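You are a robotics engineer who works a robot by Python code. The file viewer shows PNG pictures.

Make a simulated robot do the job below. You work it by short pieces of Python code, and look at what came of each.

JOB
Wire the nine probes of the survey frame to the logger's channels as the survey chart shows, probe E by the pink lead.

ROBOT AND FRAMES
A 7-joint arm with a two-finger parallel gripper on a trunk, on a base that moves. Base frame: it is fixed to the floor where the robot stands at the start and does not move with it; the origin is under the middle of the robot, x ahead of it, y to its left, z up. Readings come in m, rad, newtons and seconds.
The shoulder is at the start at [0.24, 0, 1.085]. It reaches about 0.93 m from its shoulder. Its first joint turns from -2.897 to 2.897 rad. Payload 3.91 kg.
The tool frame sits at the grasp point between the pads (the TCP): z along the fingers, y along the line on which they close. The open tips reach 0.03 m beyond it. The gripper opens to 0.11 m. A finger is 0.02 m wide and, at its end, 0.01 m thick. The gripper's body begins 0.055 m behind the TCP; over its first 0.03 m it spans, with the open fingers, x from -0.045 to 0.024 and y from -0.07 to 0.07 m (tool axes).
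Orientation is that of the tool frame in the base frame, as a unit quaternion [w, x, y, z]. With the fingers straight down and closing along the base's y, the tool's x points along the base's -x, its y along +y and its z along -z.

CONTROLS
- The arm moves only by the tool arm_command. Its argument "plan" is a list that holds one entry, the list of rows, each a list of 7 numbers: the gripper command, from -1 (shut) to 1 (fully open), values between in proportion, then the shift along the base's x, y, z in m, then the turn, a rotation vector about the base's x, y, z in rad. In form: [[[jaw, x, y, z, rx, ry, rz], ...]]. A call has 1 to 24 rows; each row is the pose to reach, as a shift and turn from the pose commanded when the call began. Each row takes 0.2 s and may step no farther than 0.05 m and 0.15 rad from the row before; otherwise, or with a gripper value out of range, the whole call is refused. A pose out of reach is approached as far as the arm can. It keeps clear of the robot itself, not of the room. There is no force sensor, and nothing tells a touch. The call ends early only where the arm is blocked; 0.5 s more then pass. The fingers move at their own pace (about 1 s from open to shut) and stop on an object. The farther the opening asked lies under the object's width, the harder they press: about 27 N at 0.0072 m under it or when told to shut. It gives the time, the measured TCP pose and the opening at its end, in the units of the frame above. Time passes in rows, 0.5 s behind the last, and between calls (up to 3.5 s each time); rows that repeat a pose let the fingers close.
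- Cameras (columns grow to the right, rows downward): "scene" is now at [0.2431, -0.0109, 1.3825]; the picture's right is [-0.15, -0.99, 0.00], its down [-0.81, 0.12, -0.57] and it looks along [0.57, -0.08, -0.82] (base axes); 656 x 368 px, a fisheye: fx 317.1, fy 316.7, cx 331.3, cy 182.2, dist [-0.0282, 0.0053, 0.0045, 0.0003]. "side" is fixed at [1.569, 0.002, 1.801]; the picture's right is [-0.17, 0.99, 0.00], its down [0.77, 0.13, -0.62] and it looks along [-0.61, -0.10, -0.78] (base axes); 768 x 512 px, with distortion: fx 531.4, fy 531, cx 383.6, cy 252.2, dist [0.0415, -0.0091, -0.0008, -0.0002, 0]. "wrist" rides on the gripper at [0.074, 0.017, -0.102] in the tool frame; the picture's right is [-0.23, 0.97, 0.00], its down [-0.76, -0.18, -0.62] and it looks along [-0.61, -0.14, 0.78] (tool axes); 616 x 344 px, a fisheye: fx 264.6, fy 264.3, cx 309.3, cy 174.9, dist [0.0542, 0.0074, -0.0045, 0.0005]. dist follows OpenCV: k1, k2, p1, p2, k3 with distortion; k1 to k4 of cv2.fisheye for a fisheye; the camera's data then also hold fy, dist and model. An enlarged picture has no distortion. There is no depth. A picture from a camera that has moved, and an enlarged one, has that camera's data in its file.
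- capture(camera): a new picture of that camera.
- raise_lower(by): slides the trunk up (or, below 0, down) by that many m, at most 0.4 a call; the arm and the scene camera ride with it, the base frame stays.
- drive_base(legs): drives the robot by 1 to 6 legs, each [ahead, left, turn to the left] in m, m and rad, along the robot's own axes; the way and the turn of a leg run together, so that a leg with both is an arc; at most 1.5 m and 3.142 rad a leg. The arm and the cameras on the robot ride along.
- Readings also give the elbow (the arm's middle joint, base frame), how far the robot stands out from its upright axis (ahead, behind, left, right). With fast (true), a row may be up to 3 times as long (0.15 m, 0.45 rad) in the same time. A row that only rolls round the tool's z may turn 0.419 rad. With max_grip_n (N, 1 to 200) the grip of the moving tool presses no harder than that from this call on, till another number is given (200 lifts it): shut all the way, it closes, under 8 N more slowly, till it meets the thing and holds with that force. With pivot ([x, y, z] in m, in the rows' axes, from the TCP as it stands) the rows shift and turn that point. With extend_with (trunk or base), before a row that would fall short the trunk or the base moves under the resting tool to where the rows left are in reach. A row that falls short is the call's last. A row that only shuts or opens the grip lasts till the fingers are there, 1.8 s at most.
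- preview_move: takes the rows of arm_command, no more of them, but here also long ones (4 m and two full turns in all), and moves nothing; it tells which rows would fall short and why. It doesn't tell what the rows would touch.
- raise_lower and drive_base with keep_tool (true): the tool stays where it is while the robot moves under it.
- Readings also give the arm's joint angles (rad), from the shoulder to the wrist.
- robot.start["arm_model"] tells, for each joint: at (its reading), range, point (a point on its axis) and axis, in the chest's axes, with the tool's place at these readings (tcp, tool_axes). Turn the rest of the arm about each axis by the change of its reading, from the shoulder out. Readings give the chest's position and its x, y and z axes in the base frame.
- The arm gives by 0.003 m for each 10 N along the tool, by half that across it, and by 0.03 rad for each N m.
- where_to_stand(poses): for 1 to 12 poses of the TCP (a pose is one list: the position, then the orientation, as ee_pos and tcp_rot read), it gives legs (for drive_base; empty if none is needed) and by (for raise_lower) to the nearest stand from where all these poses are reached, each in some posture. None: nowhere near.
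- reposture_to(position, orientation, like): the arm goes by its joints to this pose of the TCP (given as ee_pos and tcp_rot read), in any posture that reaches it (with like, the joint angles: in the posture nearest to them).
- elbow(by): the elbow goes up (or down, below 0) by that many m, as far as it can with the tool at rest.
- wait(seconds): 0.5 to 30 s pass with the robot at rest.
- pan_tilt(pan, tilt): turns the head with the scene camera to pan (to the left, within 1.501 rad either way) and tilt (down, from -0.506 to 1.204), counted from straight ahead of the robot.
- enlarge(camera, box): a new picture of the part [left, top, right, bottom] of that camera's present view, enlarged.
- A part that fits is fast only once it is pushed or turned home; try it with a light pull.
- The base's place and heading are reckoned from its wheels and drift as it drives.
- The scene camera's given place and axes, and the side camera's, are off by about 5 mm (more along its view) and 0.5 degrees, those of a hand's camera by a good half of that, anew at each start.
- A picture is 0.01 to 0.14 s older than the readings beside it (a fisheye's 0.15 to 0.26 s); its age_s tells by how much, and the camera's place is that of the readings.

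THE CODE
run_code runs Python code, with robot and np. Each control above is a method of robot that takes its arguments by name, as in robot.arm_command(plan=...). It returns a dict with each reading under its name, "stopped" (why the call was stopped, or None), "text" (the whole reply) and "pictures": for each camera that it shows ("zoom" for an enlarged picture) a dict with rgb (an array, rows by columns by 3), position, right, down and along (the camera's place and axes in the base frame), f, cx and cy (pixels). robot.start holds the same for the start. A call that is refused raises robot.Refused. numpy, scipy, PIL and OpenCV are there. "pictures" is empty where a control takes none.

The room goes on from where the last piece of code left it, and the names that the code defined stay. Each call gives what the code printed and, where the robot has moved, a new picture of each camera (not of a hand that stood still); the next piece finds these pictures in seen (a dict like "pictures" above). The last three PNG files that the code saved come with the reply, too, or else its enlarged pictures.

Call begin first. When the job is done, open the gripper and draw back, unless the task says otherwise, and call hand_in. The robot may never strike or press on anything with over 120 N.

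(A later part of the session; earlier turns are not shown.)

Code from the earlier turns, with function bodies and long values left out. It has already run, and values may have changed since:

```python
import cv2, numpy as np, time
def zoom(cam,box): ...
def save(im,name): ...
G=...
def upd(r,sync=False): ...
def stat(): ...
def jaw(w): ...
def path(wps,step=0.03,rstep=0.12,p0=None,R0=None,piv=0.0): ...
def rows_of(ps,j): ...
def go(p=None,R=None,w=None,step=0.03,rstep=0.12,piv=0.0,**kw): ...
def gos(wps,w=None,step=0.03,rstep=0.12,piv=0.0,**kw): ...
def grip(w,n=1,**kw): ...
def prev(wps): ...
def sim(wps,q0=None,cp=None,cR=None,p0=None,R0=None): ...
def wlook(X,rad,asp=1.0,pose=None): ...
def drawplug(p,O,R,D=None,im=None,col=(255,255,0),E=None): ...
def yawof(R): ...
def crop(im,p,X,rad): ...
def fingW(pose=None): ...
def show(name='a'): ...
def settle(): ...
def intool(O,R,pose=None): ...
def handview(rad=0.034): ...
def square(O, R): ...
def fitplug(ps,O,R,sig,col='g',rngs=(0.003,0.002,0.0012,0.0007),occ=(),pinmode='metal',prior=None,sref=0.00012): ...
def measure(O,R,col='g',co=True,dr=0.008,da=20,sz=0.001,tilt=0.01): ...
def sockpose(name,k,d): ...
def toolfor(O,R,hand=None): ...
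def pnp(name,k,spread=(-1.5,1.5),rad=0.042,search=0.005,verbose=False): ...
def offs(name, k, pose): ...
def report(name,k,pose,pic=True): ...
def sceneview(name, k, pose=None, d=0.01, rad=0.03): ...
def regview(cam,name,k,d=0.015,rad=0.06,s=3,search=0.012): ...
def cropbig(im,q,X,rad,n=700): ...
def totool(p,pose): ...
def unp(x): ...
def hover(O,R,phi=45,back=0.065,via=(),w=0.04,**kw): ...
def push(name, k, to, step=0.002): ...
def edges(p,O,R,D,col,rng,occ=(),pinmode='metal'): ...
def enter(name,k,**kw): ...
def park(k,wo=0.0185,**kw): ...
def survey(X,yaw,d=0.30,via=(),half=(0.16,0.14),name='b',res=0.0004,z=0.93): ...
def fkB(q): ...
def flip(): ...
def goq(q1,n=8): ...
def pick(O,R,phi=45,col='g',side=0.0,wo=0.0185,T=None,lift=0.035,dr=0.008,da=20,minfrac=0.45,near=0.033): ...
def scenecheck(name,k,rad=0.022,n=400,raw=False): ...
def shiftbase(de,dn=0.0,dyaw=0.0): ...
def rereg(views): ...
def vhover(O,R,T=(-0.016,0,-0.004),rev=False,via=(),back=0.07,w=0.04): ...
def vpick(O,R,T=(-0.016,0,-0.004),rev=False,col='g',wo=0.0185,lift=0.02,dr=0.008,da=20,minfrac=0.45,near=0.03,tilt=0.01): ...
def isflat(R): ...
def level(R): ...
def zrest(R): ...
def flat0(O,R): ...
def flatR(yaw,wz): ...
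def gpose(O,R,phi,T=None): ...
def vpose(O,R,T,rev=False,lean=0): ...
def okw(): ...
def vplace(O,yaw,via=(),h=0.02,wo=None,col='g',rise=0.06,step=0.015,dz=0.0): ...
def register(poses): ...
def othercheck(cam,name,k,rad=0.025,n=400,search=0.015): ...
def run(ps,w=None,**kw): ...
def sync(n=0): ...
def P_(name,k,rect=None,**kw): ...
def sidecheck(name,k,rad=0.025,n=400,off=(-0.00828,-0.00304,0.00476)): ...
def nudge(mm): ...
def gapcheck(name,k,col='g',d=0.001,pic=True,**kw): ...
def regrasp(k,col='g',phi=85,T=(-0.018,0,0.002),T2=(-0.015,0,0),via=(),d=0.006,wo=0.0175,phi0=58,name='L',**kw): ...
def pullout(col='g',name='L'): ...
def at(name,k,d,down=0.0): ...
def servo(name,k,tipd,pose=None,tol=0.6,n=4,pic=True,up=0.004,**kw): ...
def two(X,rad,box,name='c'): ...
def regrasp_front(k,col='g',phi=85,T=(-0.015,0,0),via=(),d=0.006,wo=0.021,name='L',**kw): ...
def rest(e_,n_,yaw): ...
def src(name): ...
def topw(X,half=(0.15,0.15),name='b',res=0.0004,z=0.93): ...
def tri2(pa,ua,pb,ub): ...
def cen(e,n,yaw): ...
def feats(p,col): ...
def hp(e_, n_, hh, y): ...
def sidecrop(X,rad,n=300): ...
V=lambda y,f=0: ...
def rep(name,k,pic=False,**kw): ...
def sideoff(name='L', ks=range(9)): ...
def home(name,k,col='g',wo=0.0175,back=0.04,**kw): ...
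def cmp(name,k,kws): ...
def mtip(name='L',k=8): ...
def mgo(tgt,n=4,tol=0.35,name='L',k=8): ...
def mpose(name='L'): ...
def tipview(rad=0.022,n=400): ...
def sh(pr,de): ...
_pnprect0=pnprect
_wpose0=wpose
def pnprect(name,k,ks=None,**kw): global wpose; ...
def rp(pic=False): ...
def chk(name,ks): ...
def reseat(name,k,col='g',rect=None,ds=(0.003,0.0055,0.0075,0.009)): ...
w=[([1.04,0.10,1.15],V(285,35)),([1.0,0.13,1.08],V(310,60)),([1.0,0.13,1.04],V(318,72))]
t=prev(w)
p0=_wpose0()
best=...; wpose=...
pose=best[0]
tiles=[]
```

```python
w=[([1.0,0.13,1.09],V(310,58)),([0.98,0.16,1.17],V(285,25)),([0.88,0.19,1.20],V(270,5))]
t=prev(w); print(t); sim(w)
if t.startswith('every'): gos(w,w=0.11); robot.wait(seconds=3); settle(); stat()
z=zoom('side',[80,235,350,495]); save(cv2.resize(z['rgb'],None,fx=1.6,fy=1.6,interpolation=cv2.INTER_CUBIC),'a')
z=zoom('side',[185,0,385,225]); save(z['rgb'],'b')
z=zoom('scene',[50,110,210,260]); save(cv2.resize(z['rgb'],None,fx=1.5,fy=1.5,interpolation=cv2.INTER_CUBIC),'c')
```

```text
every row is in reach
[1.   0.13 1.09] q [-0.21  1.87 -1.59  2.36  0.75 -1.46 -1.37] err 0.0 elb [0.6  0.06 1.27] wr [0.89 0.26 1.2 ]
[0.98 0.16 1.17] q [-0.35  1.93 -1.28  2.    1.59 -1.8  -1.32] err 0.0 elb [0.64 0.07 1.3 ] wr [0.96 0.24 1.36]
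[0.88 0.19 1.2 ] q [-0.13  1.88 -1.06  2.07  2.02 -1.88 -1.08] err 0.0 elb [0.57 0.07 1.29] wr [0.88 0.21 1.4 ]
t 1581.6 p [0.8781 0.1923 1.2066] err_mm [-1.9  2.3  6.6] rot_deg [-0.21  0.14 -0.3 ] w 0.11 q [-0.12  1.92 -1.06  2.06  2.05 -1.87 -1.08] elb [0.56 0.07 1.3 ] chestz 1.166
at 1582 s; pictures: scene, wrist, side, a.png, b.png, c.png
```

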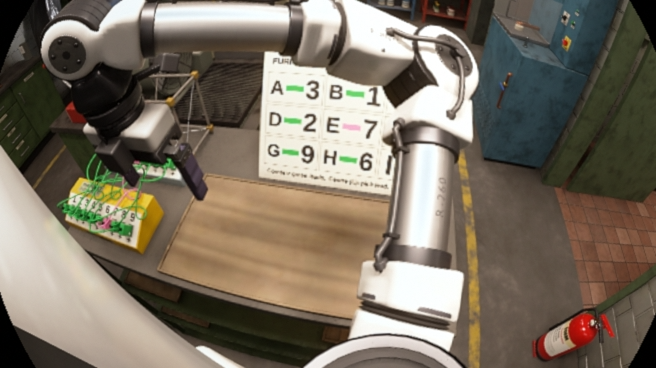

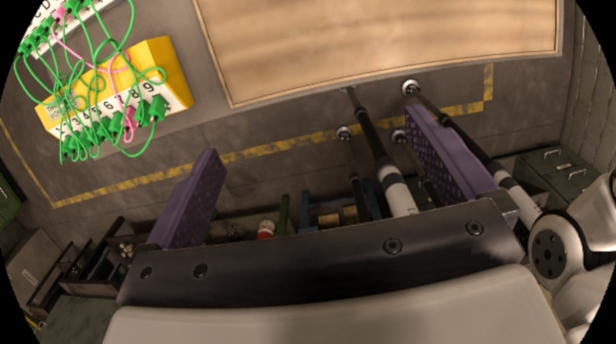

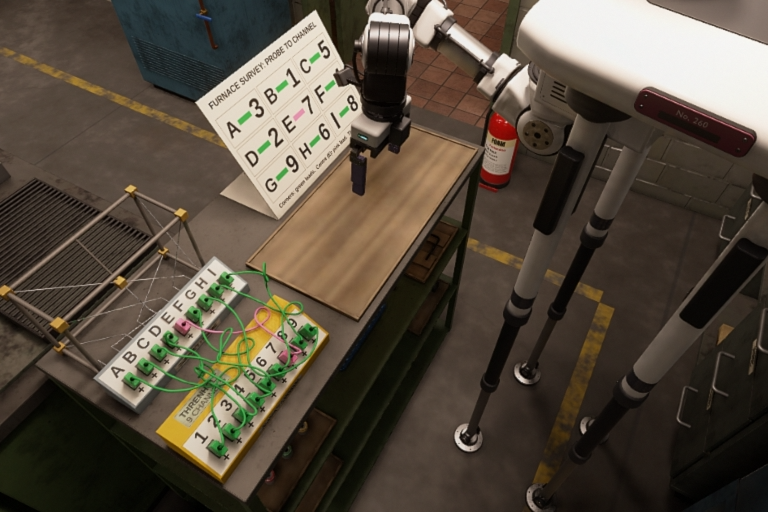

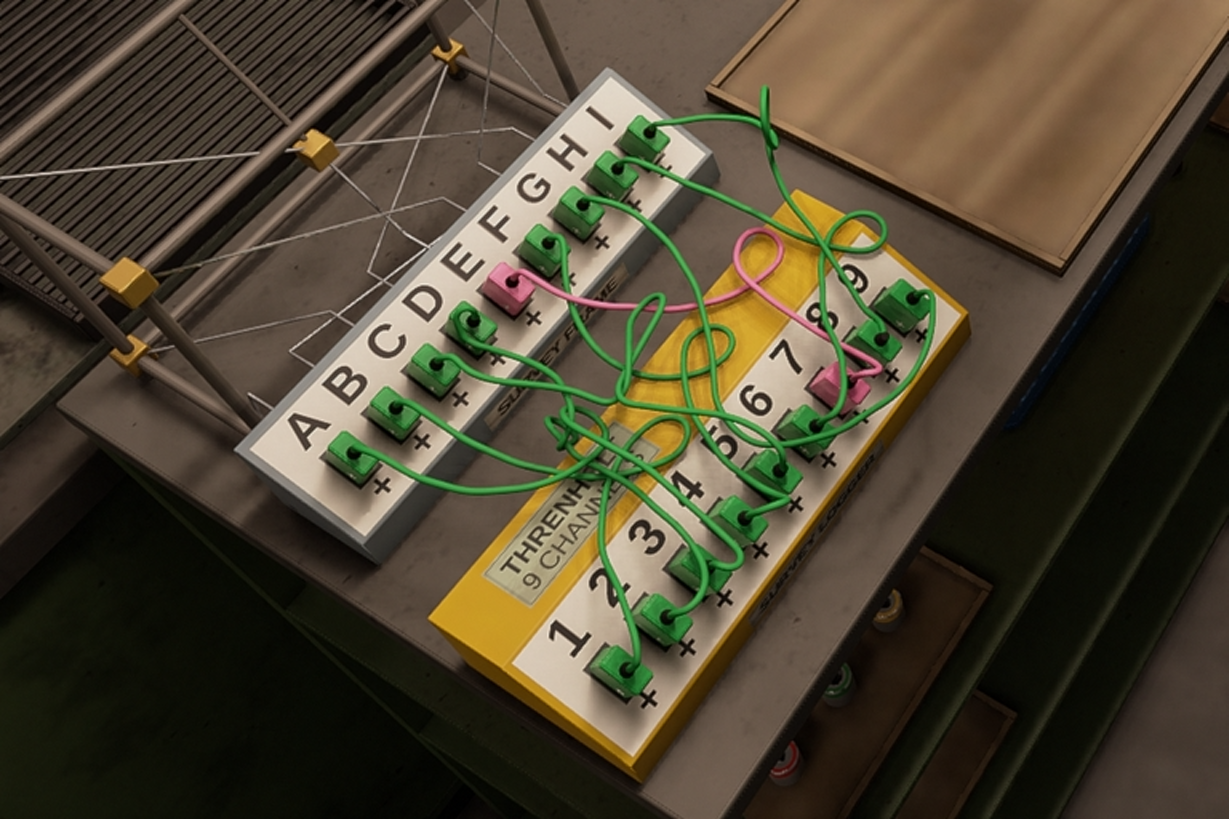

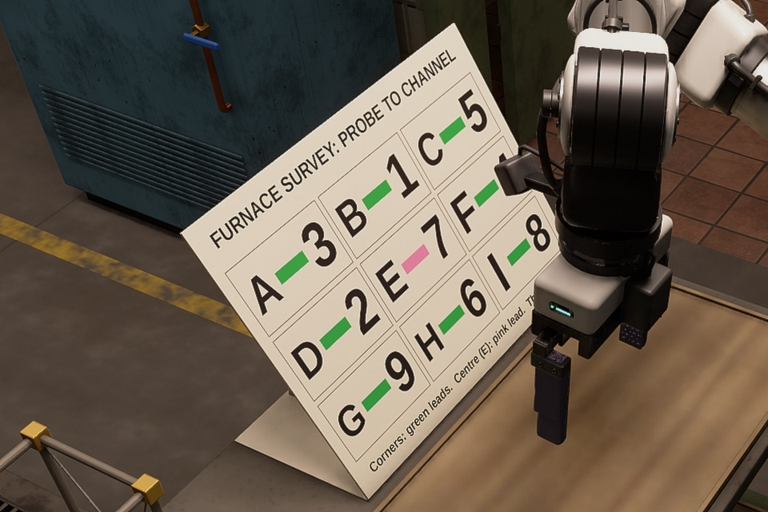

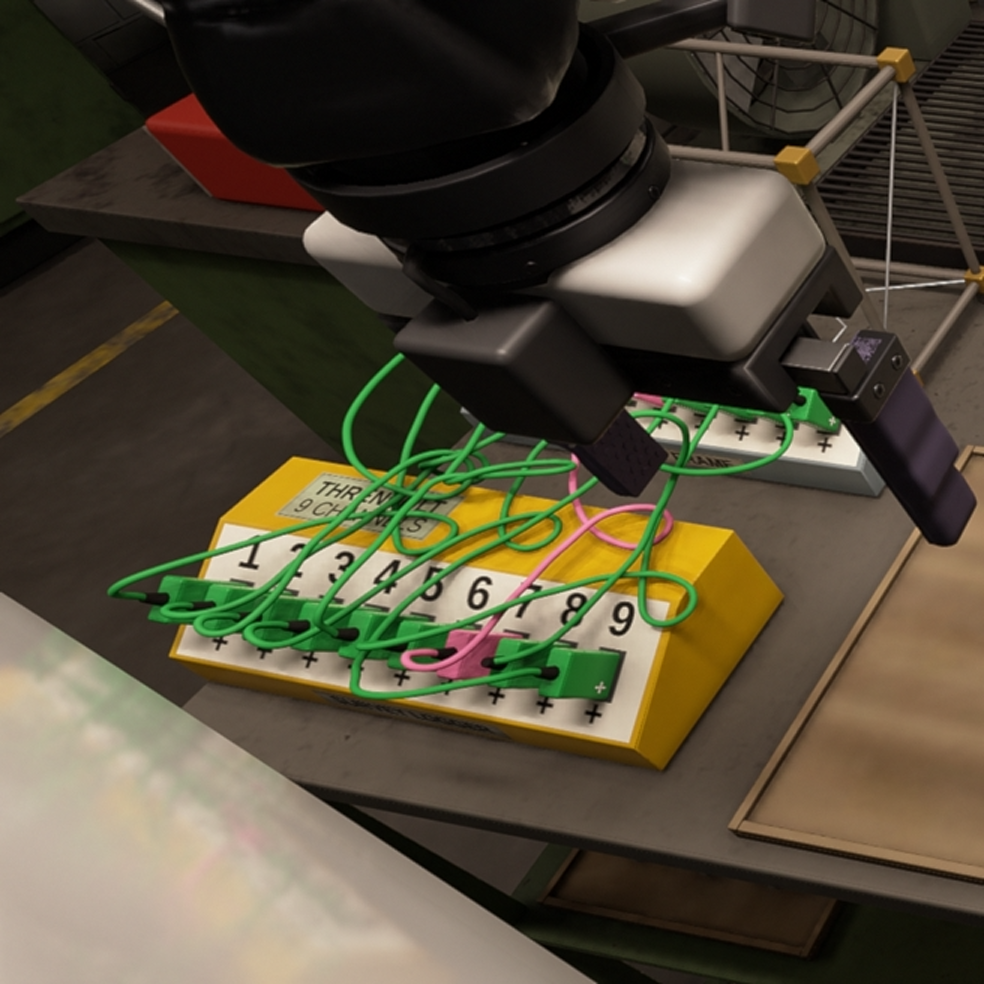

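```python
z=zoom('side',[165,345,260,440]); save(z['rgb'],'a')
w=[([1.05,0.17,1.19],V(280,10)),([1.20,0.13,1.15],V(300,12))]
t=prev(w); print(t); sim(w)
if t.startswith('every'):
    gos(w); settle()
    save(cv2.resize(wlook([1.29,0.08,1.0],0.13)['rgb'],(1000,1000),interpolation=cv2.INTER_CUBIC),'b')
    save(cv2.resize(wlook([1.28,0.09,1.0],0.06)['rgb'],(900,900),interpolation=cv2.INTER_CUBIC),'c')
```

```text
every row is in reach
[1.05 0.17 1.19] q [-0.56  1.93 -1.32  1.61  1.78 -1.83 -1.37] err 0.0 elb [0.71 0.09 1.3 ] wr [1.04 0.21 1.39]
[1.2  0.13 1.15] q [-0.94  1.85 -1.49  0.99  1.57 -1.7  -2.  ] err 0.0 elb [0.83 0.16 1.27] wr [1.18 0.17 1.35]
at 1585 s; pictures: scene, wrist, side, a.png, b.png, c.png
```

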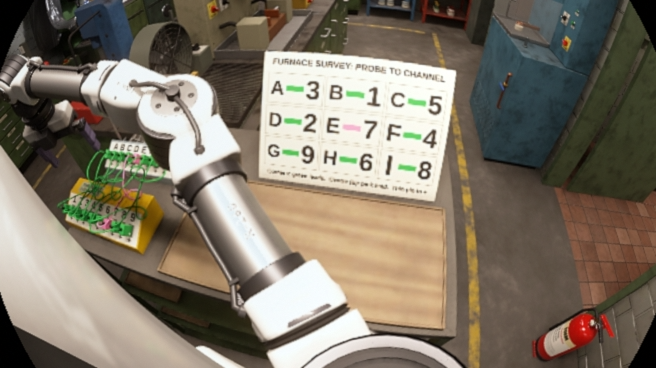

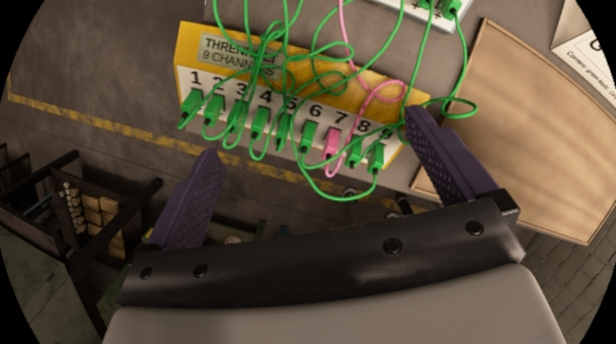

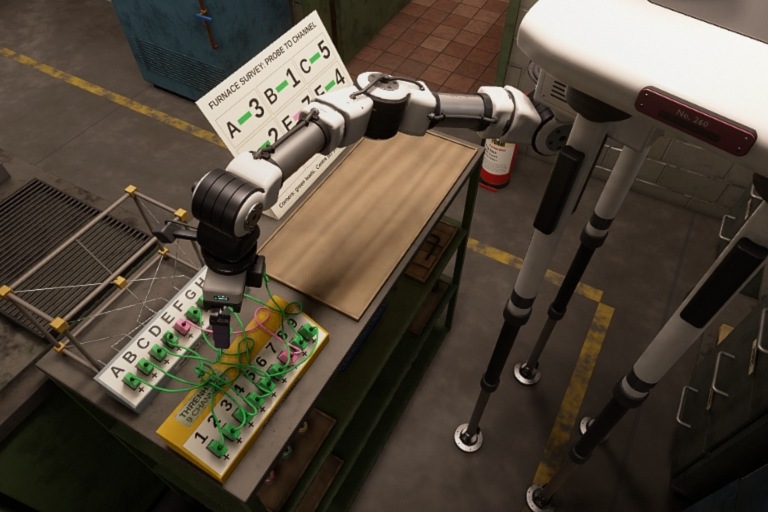

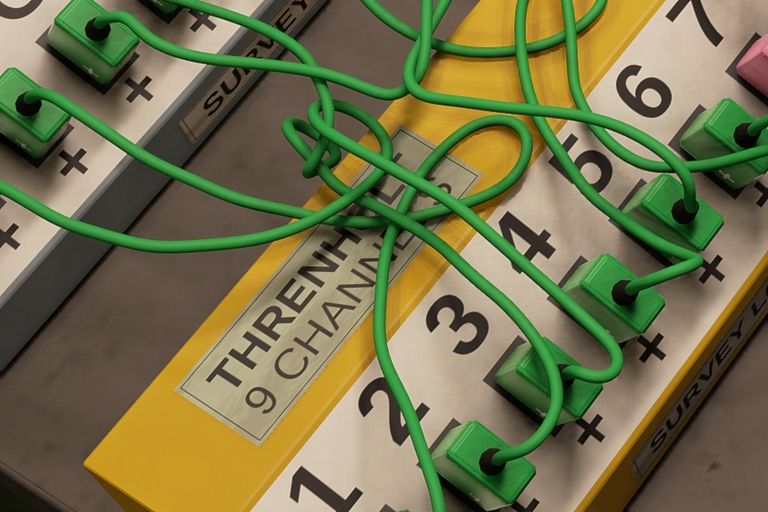

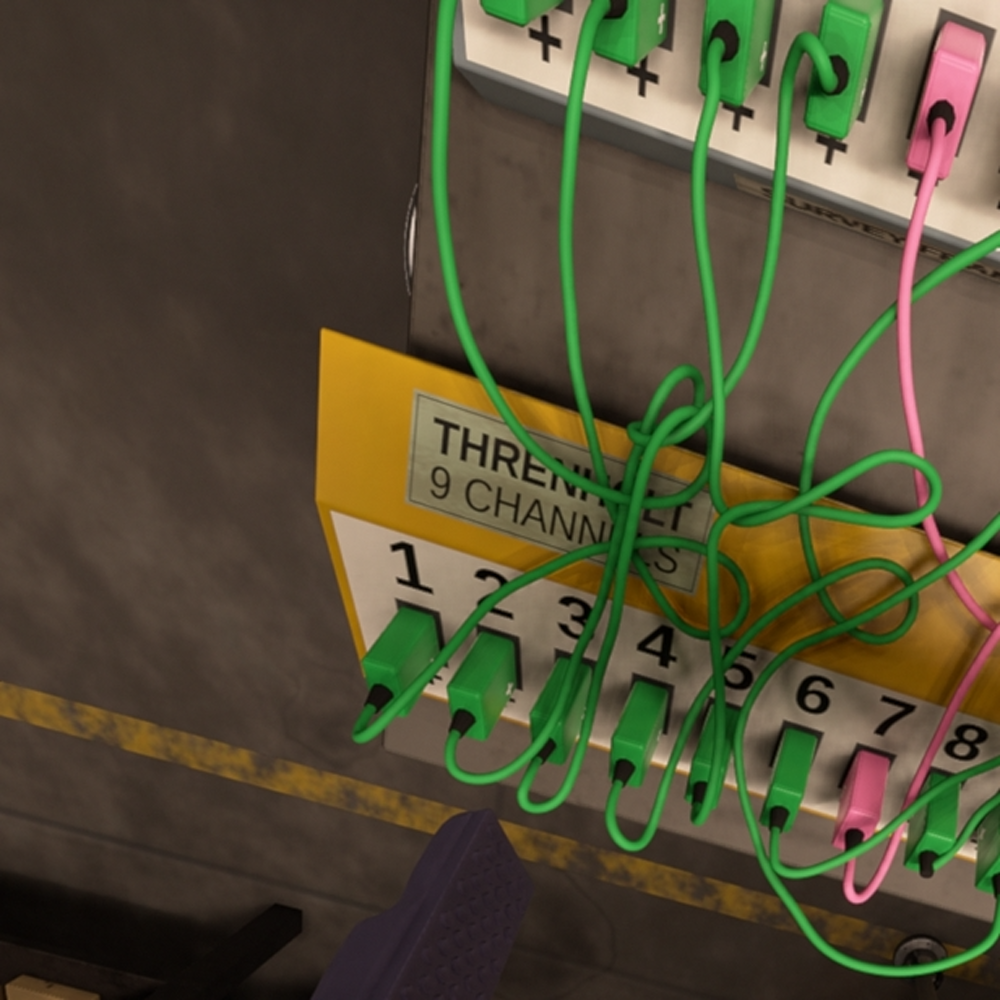

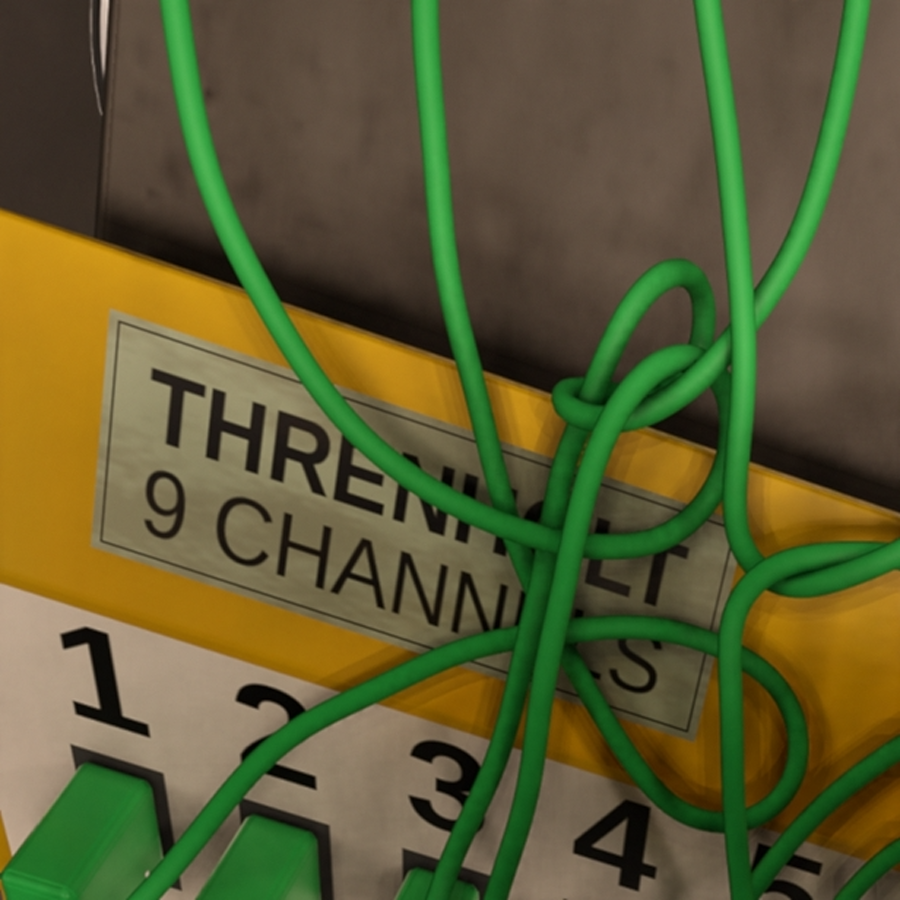

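```python
w=[([1.05,0.17,1.20],V(280,10)),([0.88,0.19,1.21],V(270,5))]
t=prev(w); print(t)
if t.startswith('every'): gos(w,w=0.11); robot.wait(seconds=2); settle(); stat()
z=zoom('side',[80,235,350,495]); save(z['rgb'],'a')
```

```text
every row is in reach
t 1590.4 p [0.8824 0.1895 1.2163] err_mm [ 2.4 -0.5  6.3] rot_deg [-0.28  0.05 -0.14] w 0.11 q [-0.13  1.93 -1.05  2.03  2.06 -1.88 -1.1 ] elb [0.56 0.07 1.31] chestz 1.165
at 1590 s; pictures: scene, wrist, side, a.png
```

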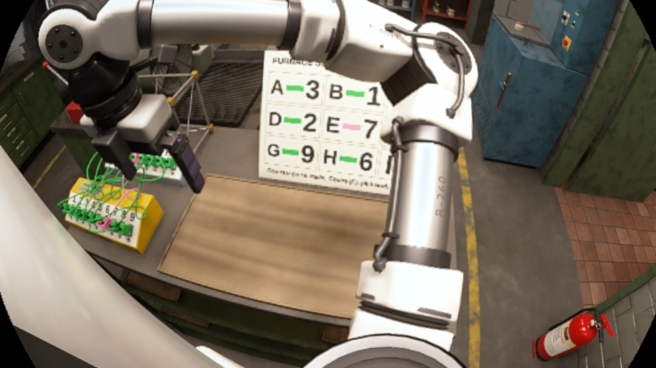

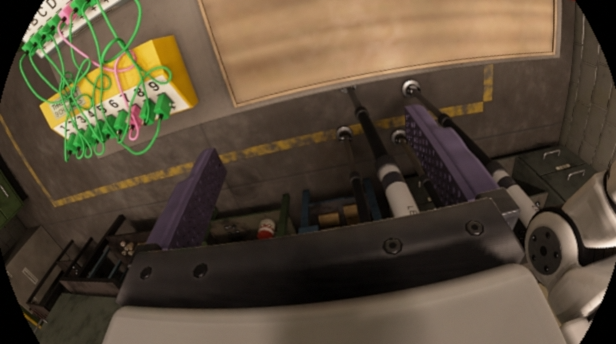

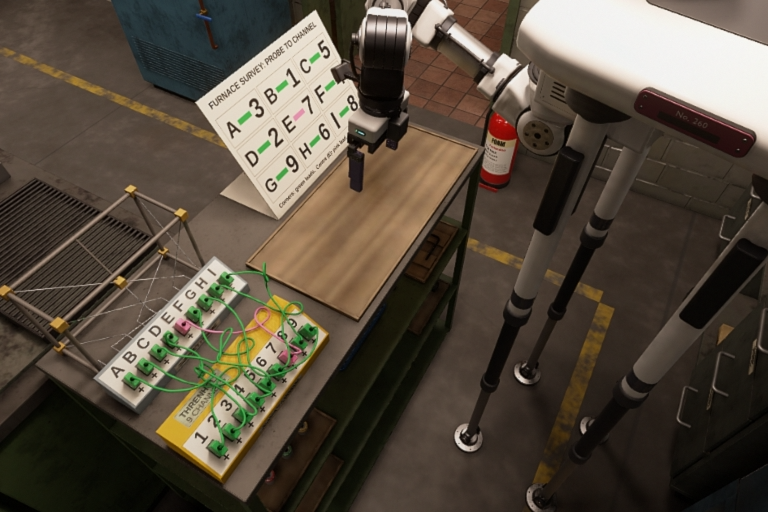

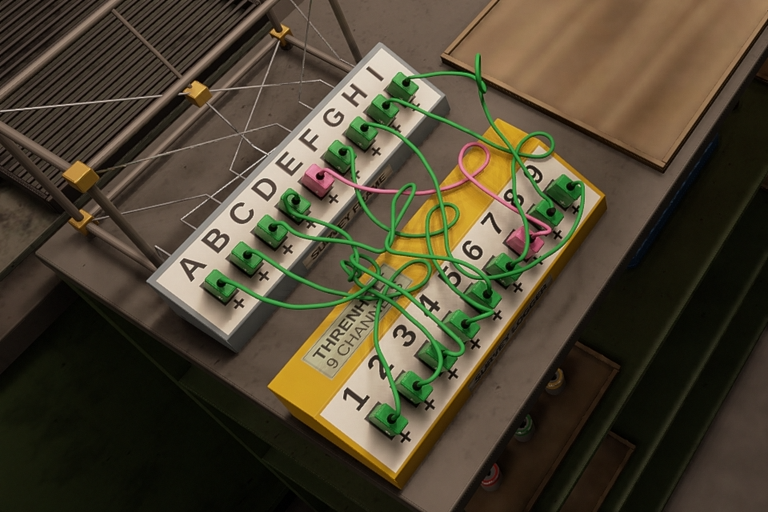

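Request:
hand_in()

```text
Handed in.
```

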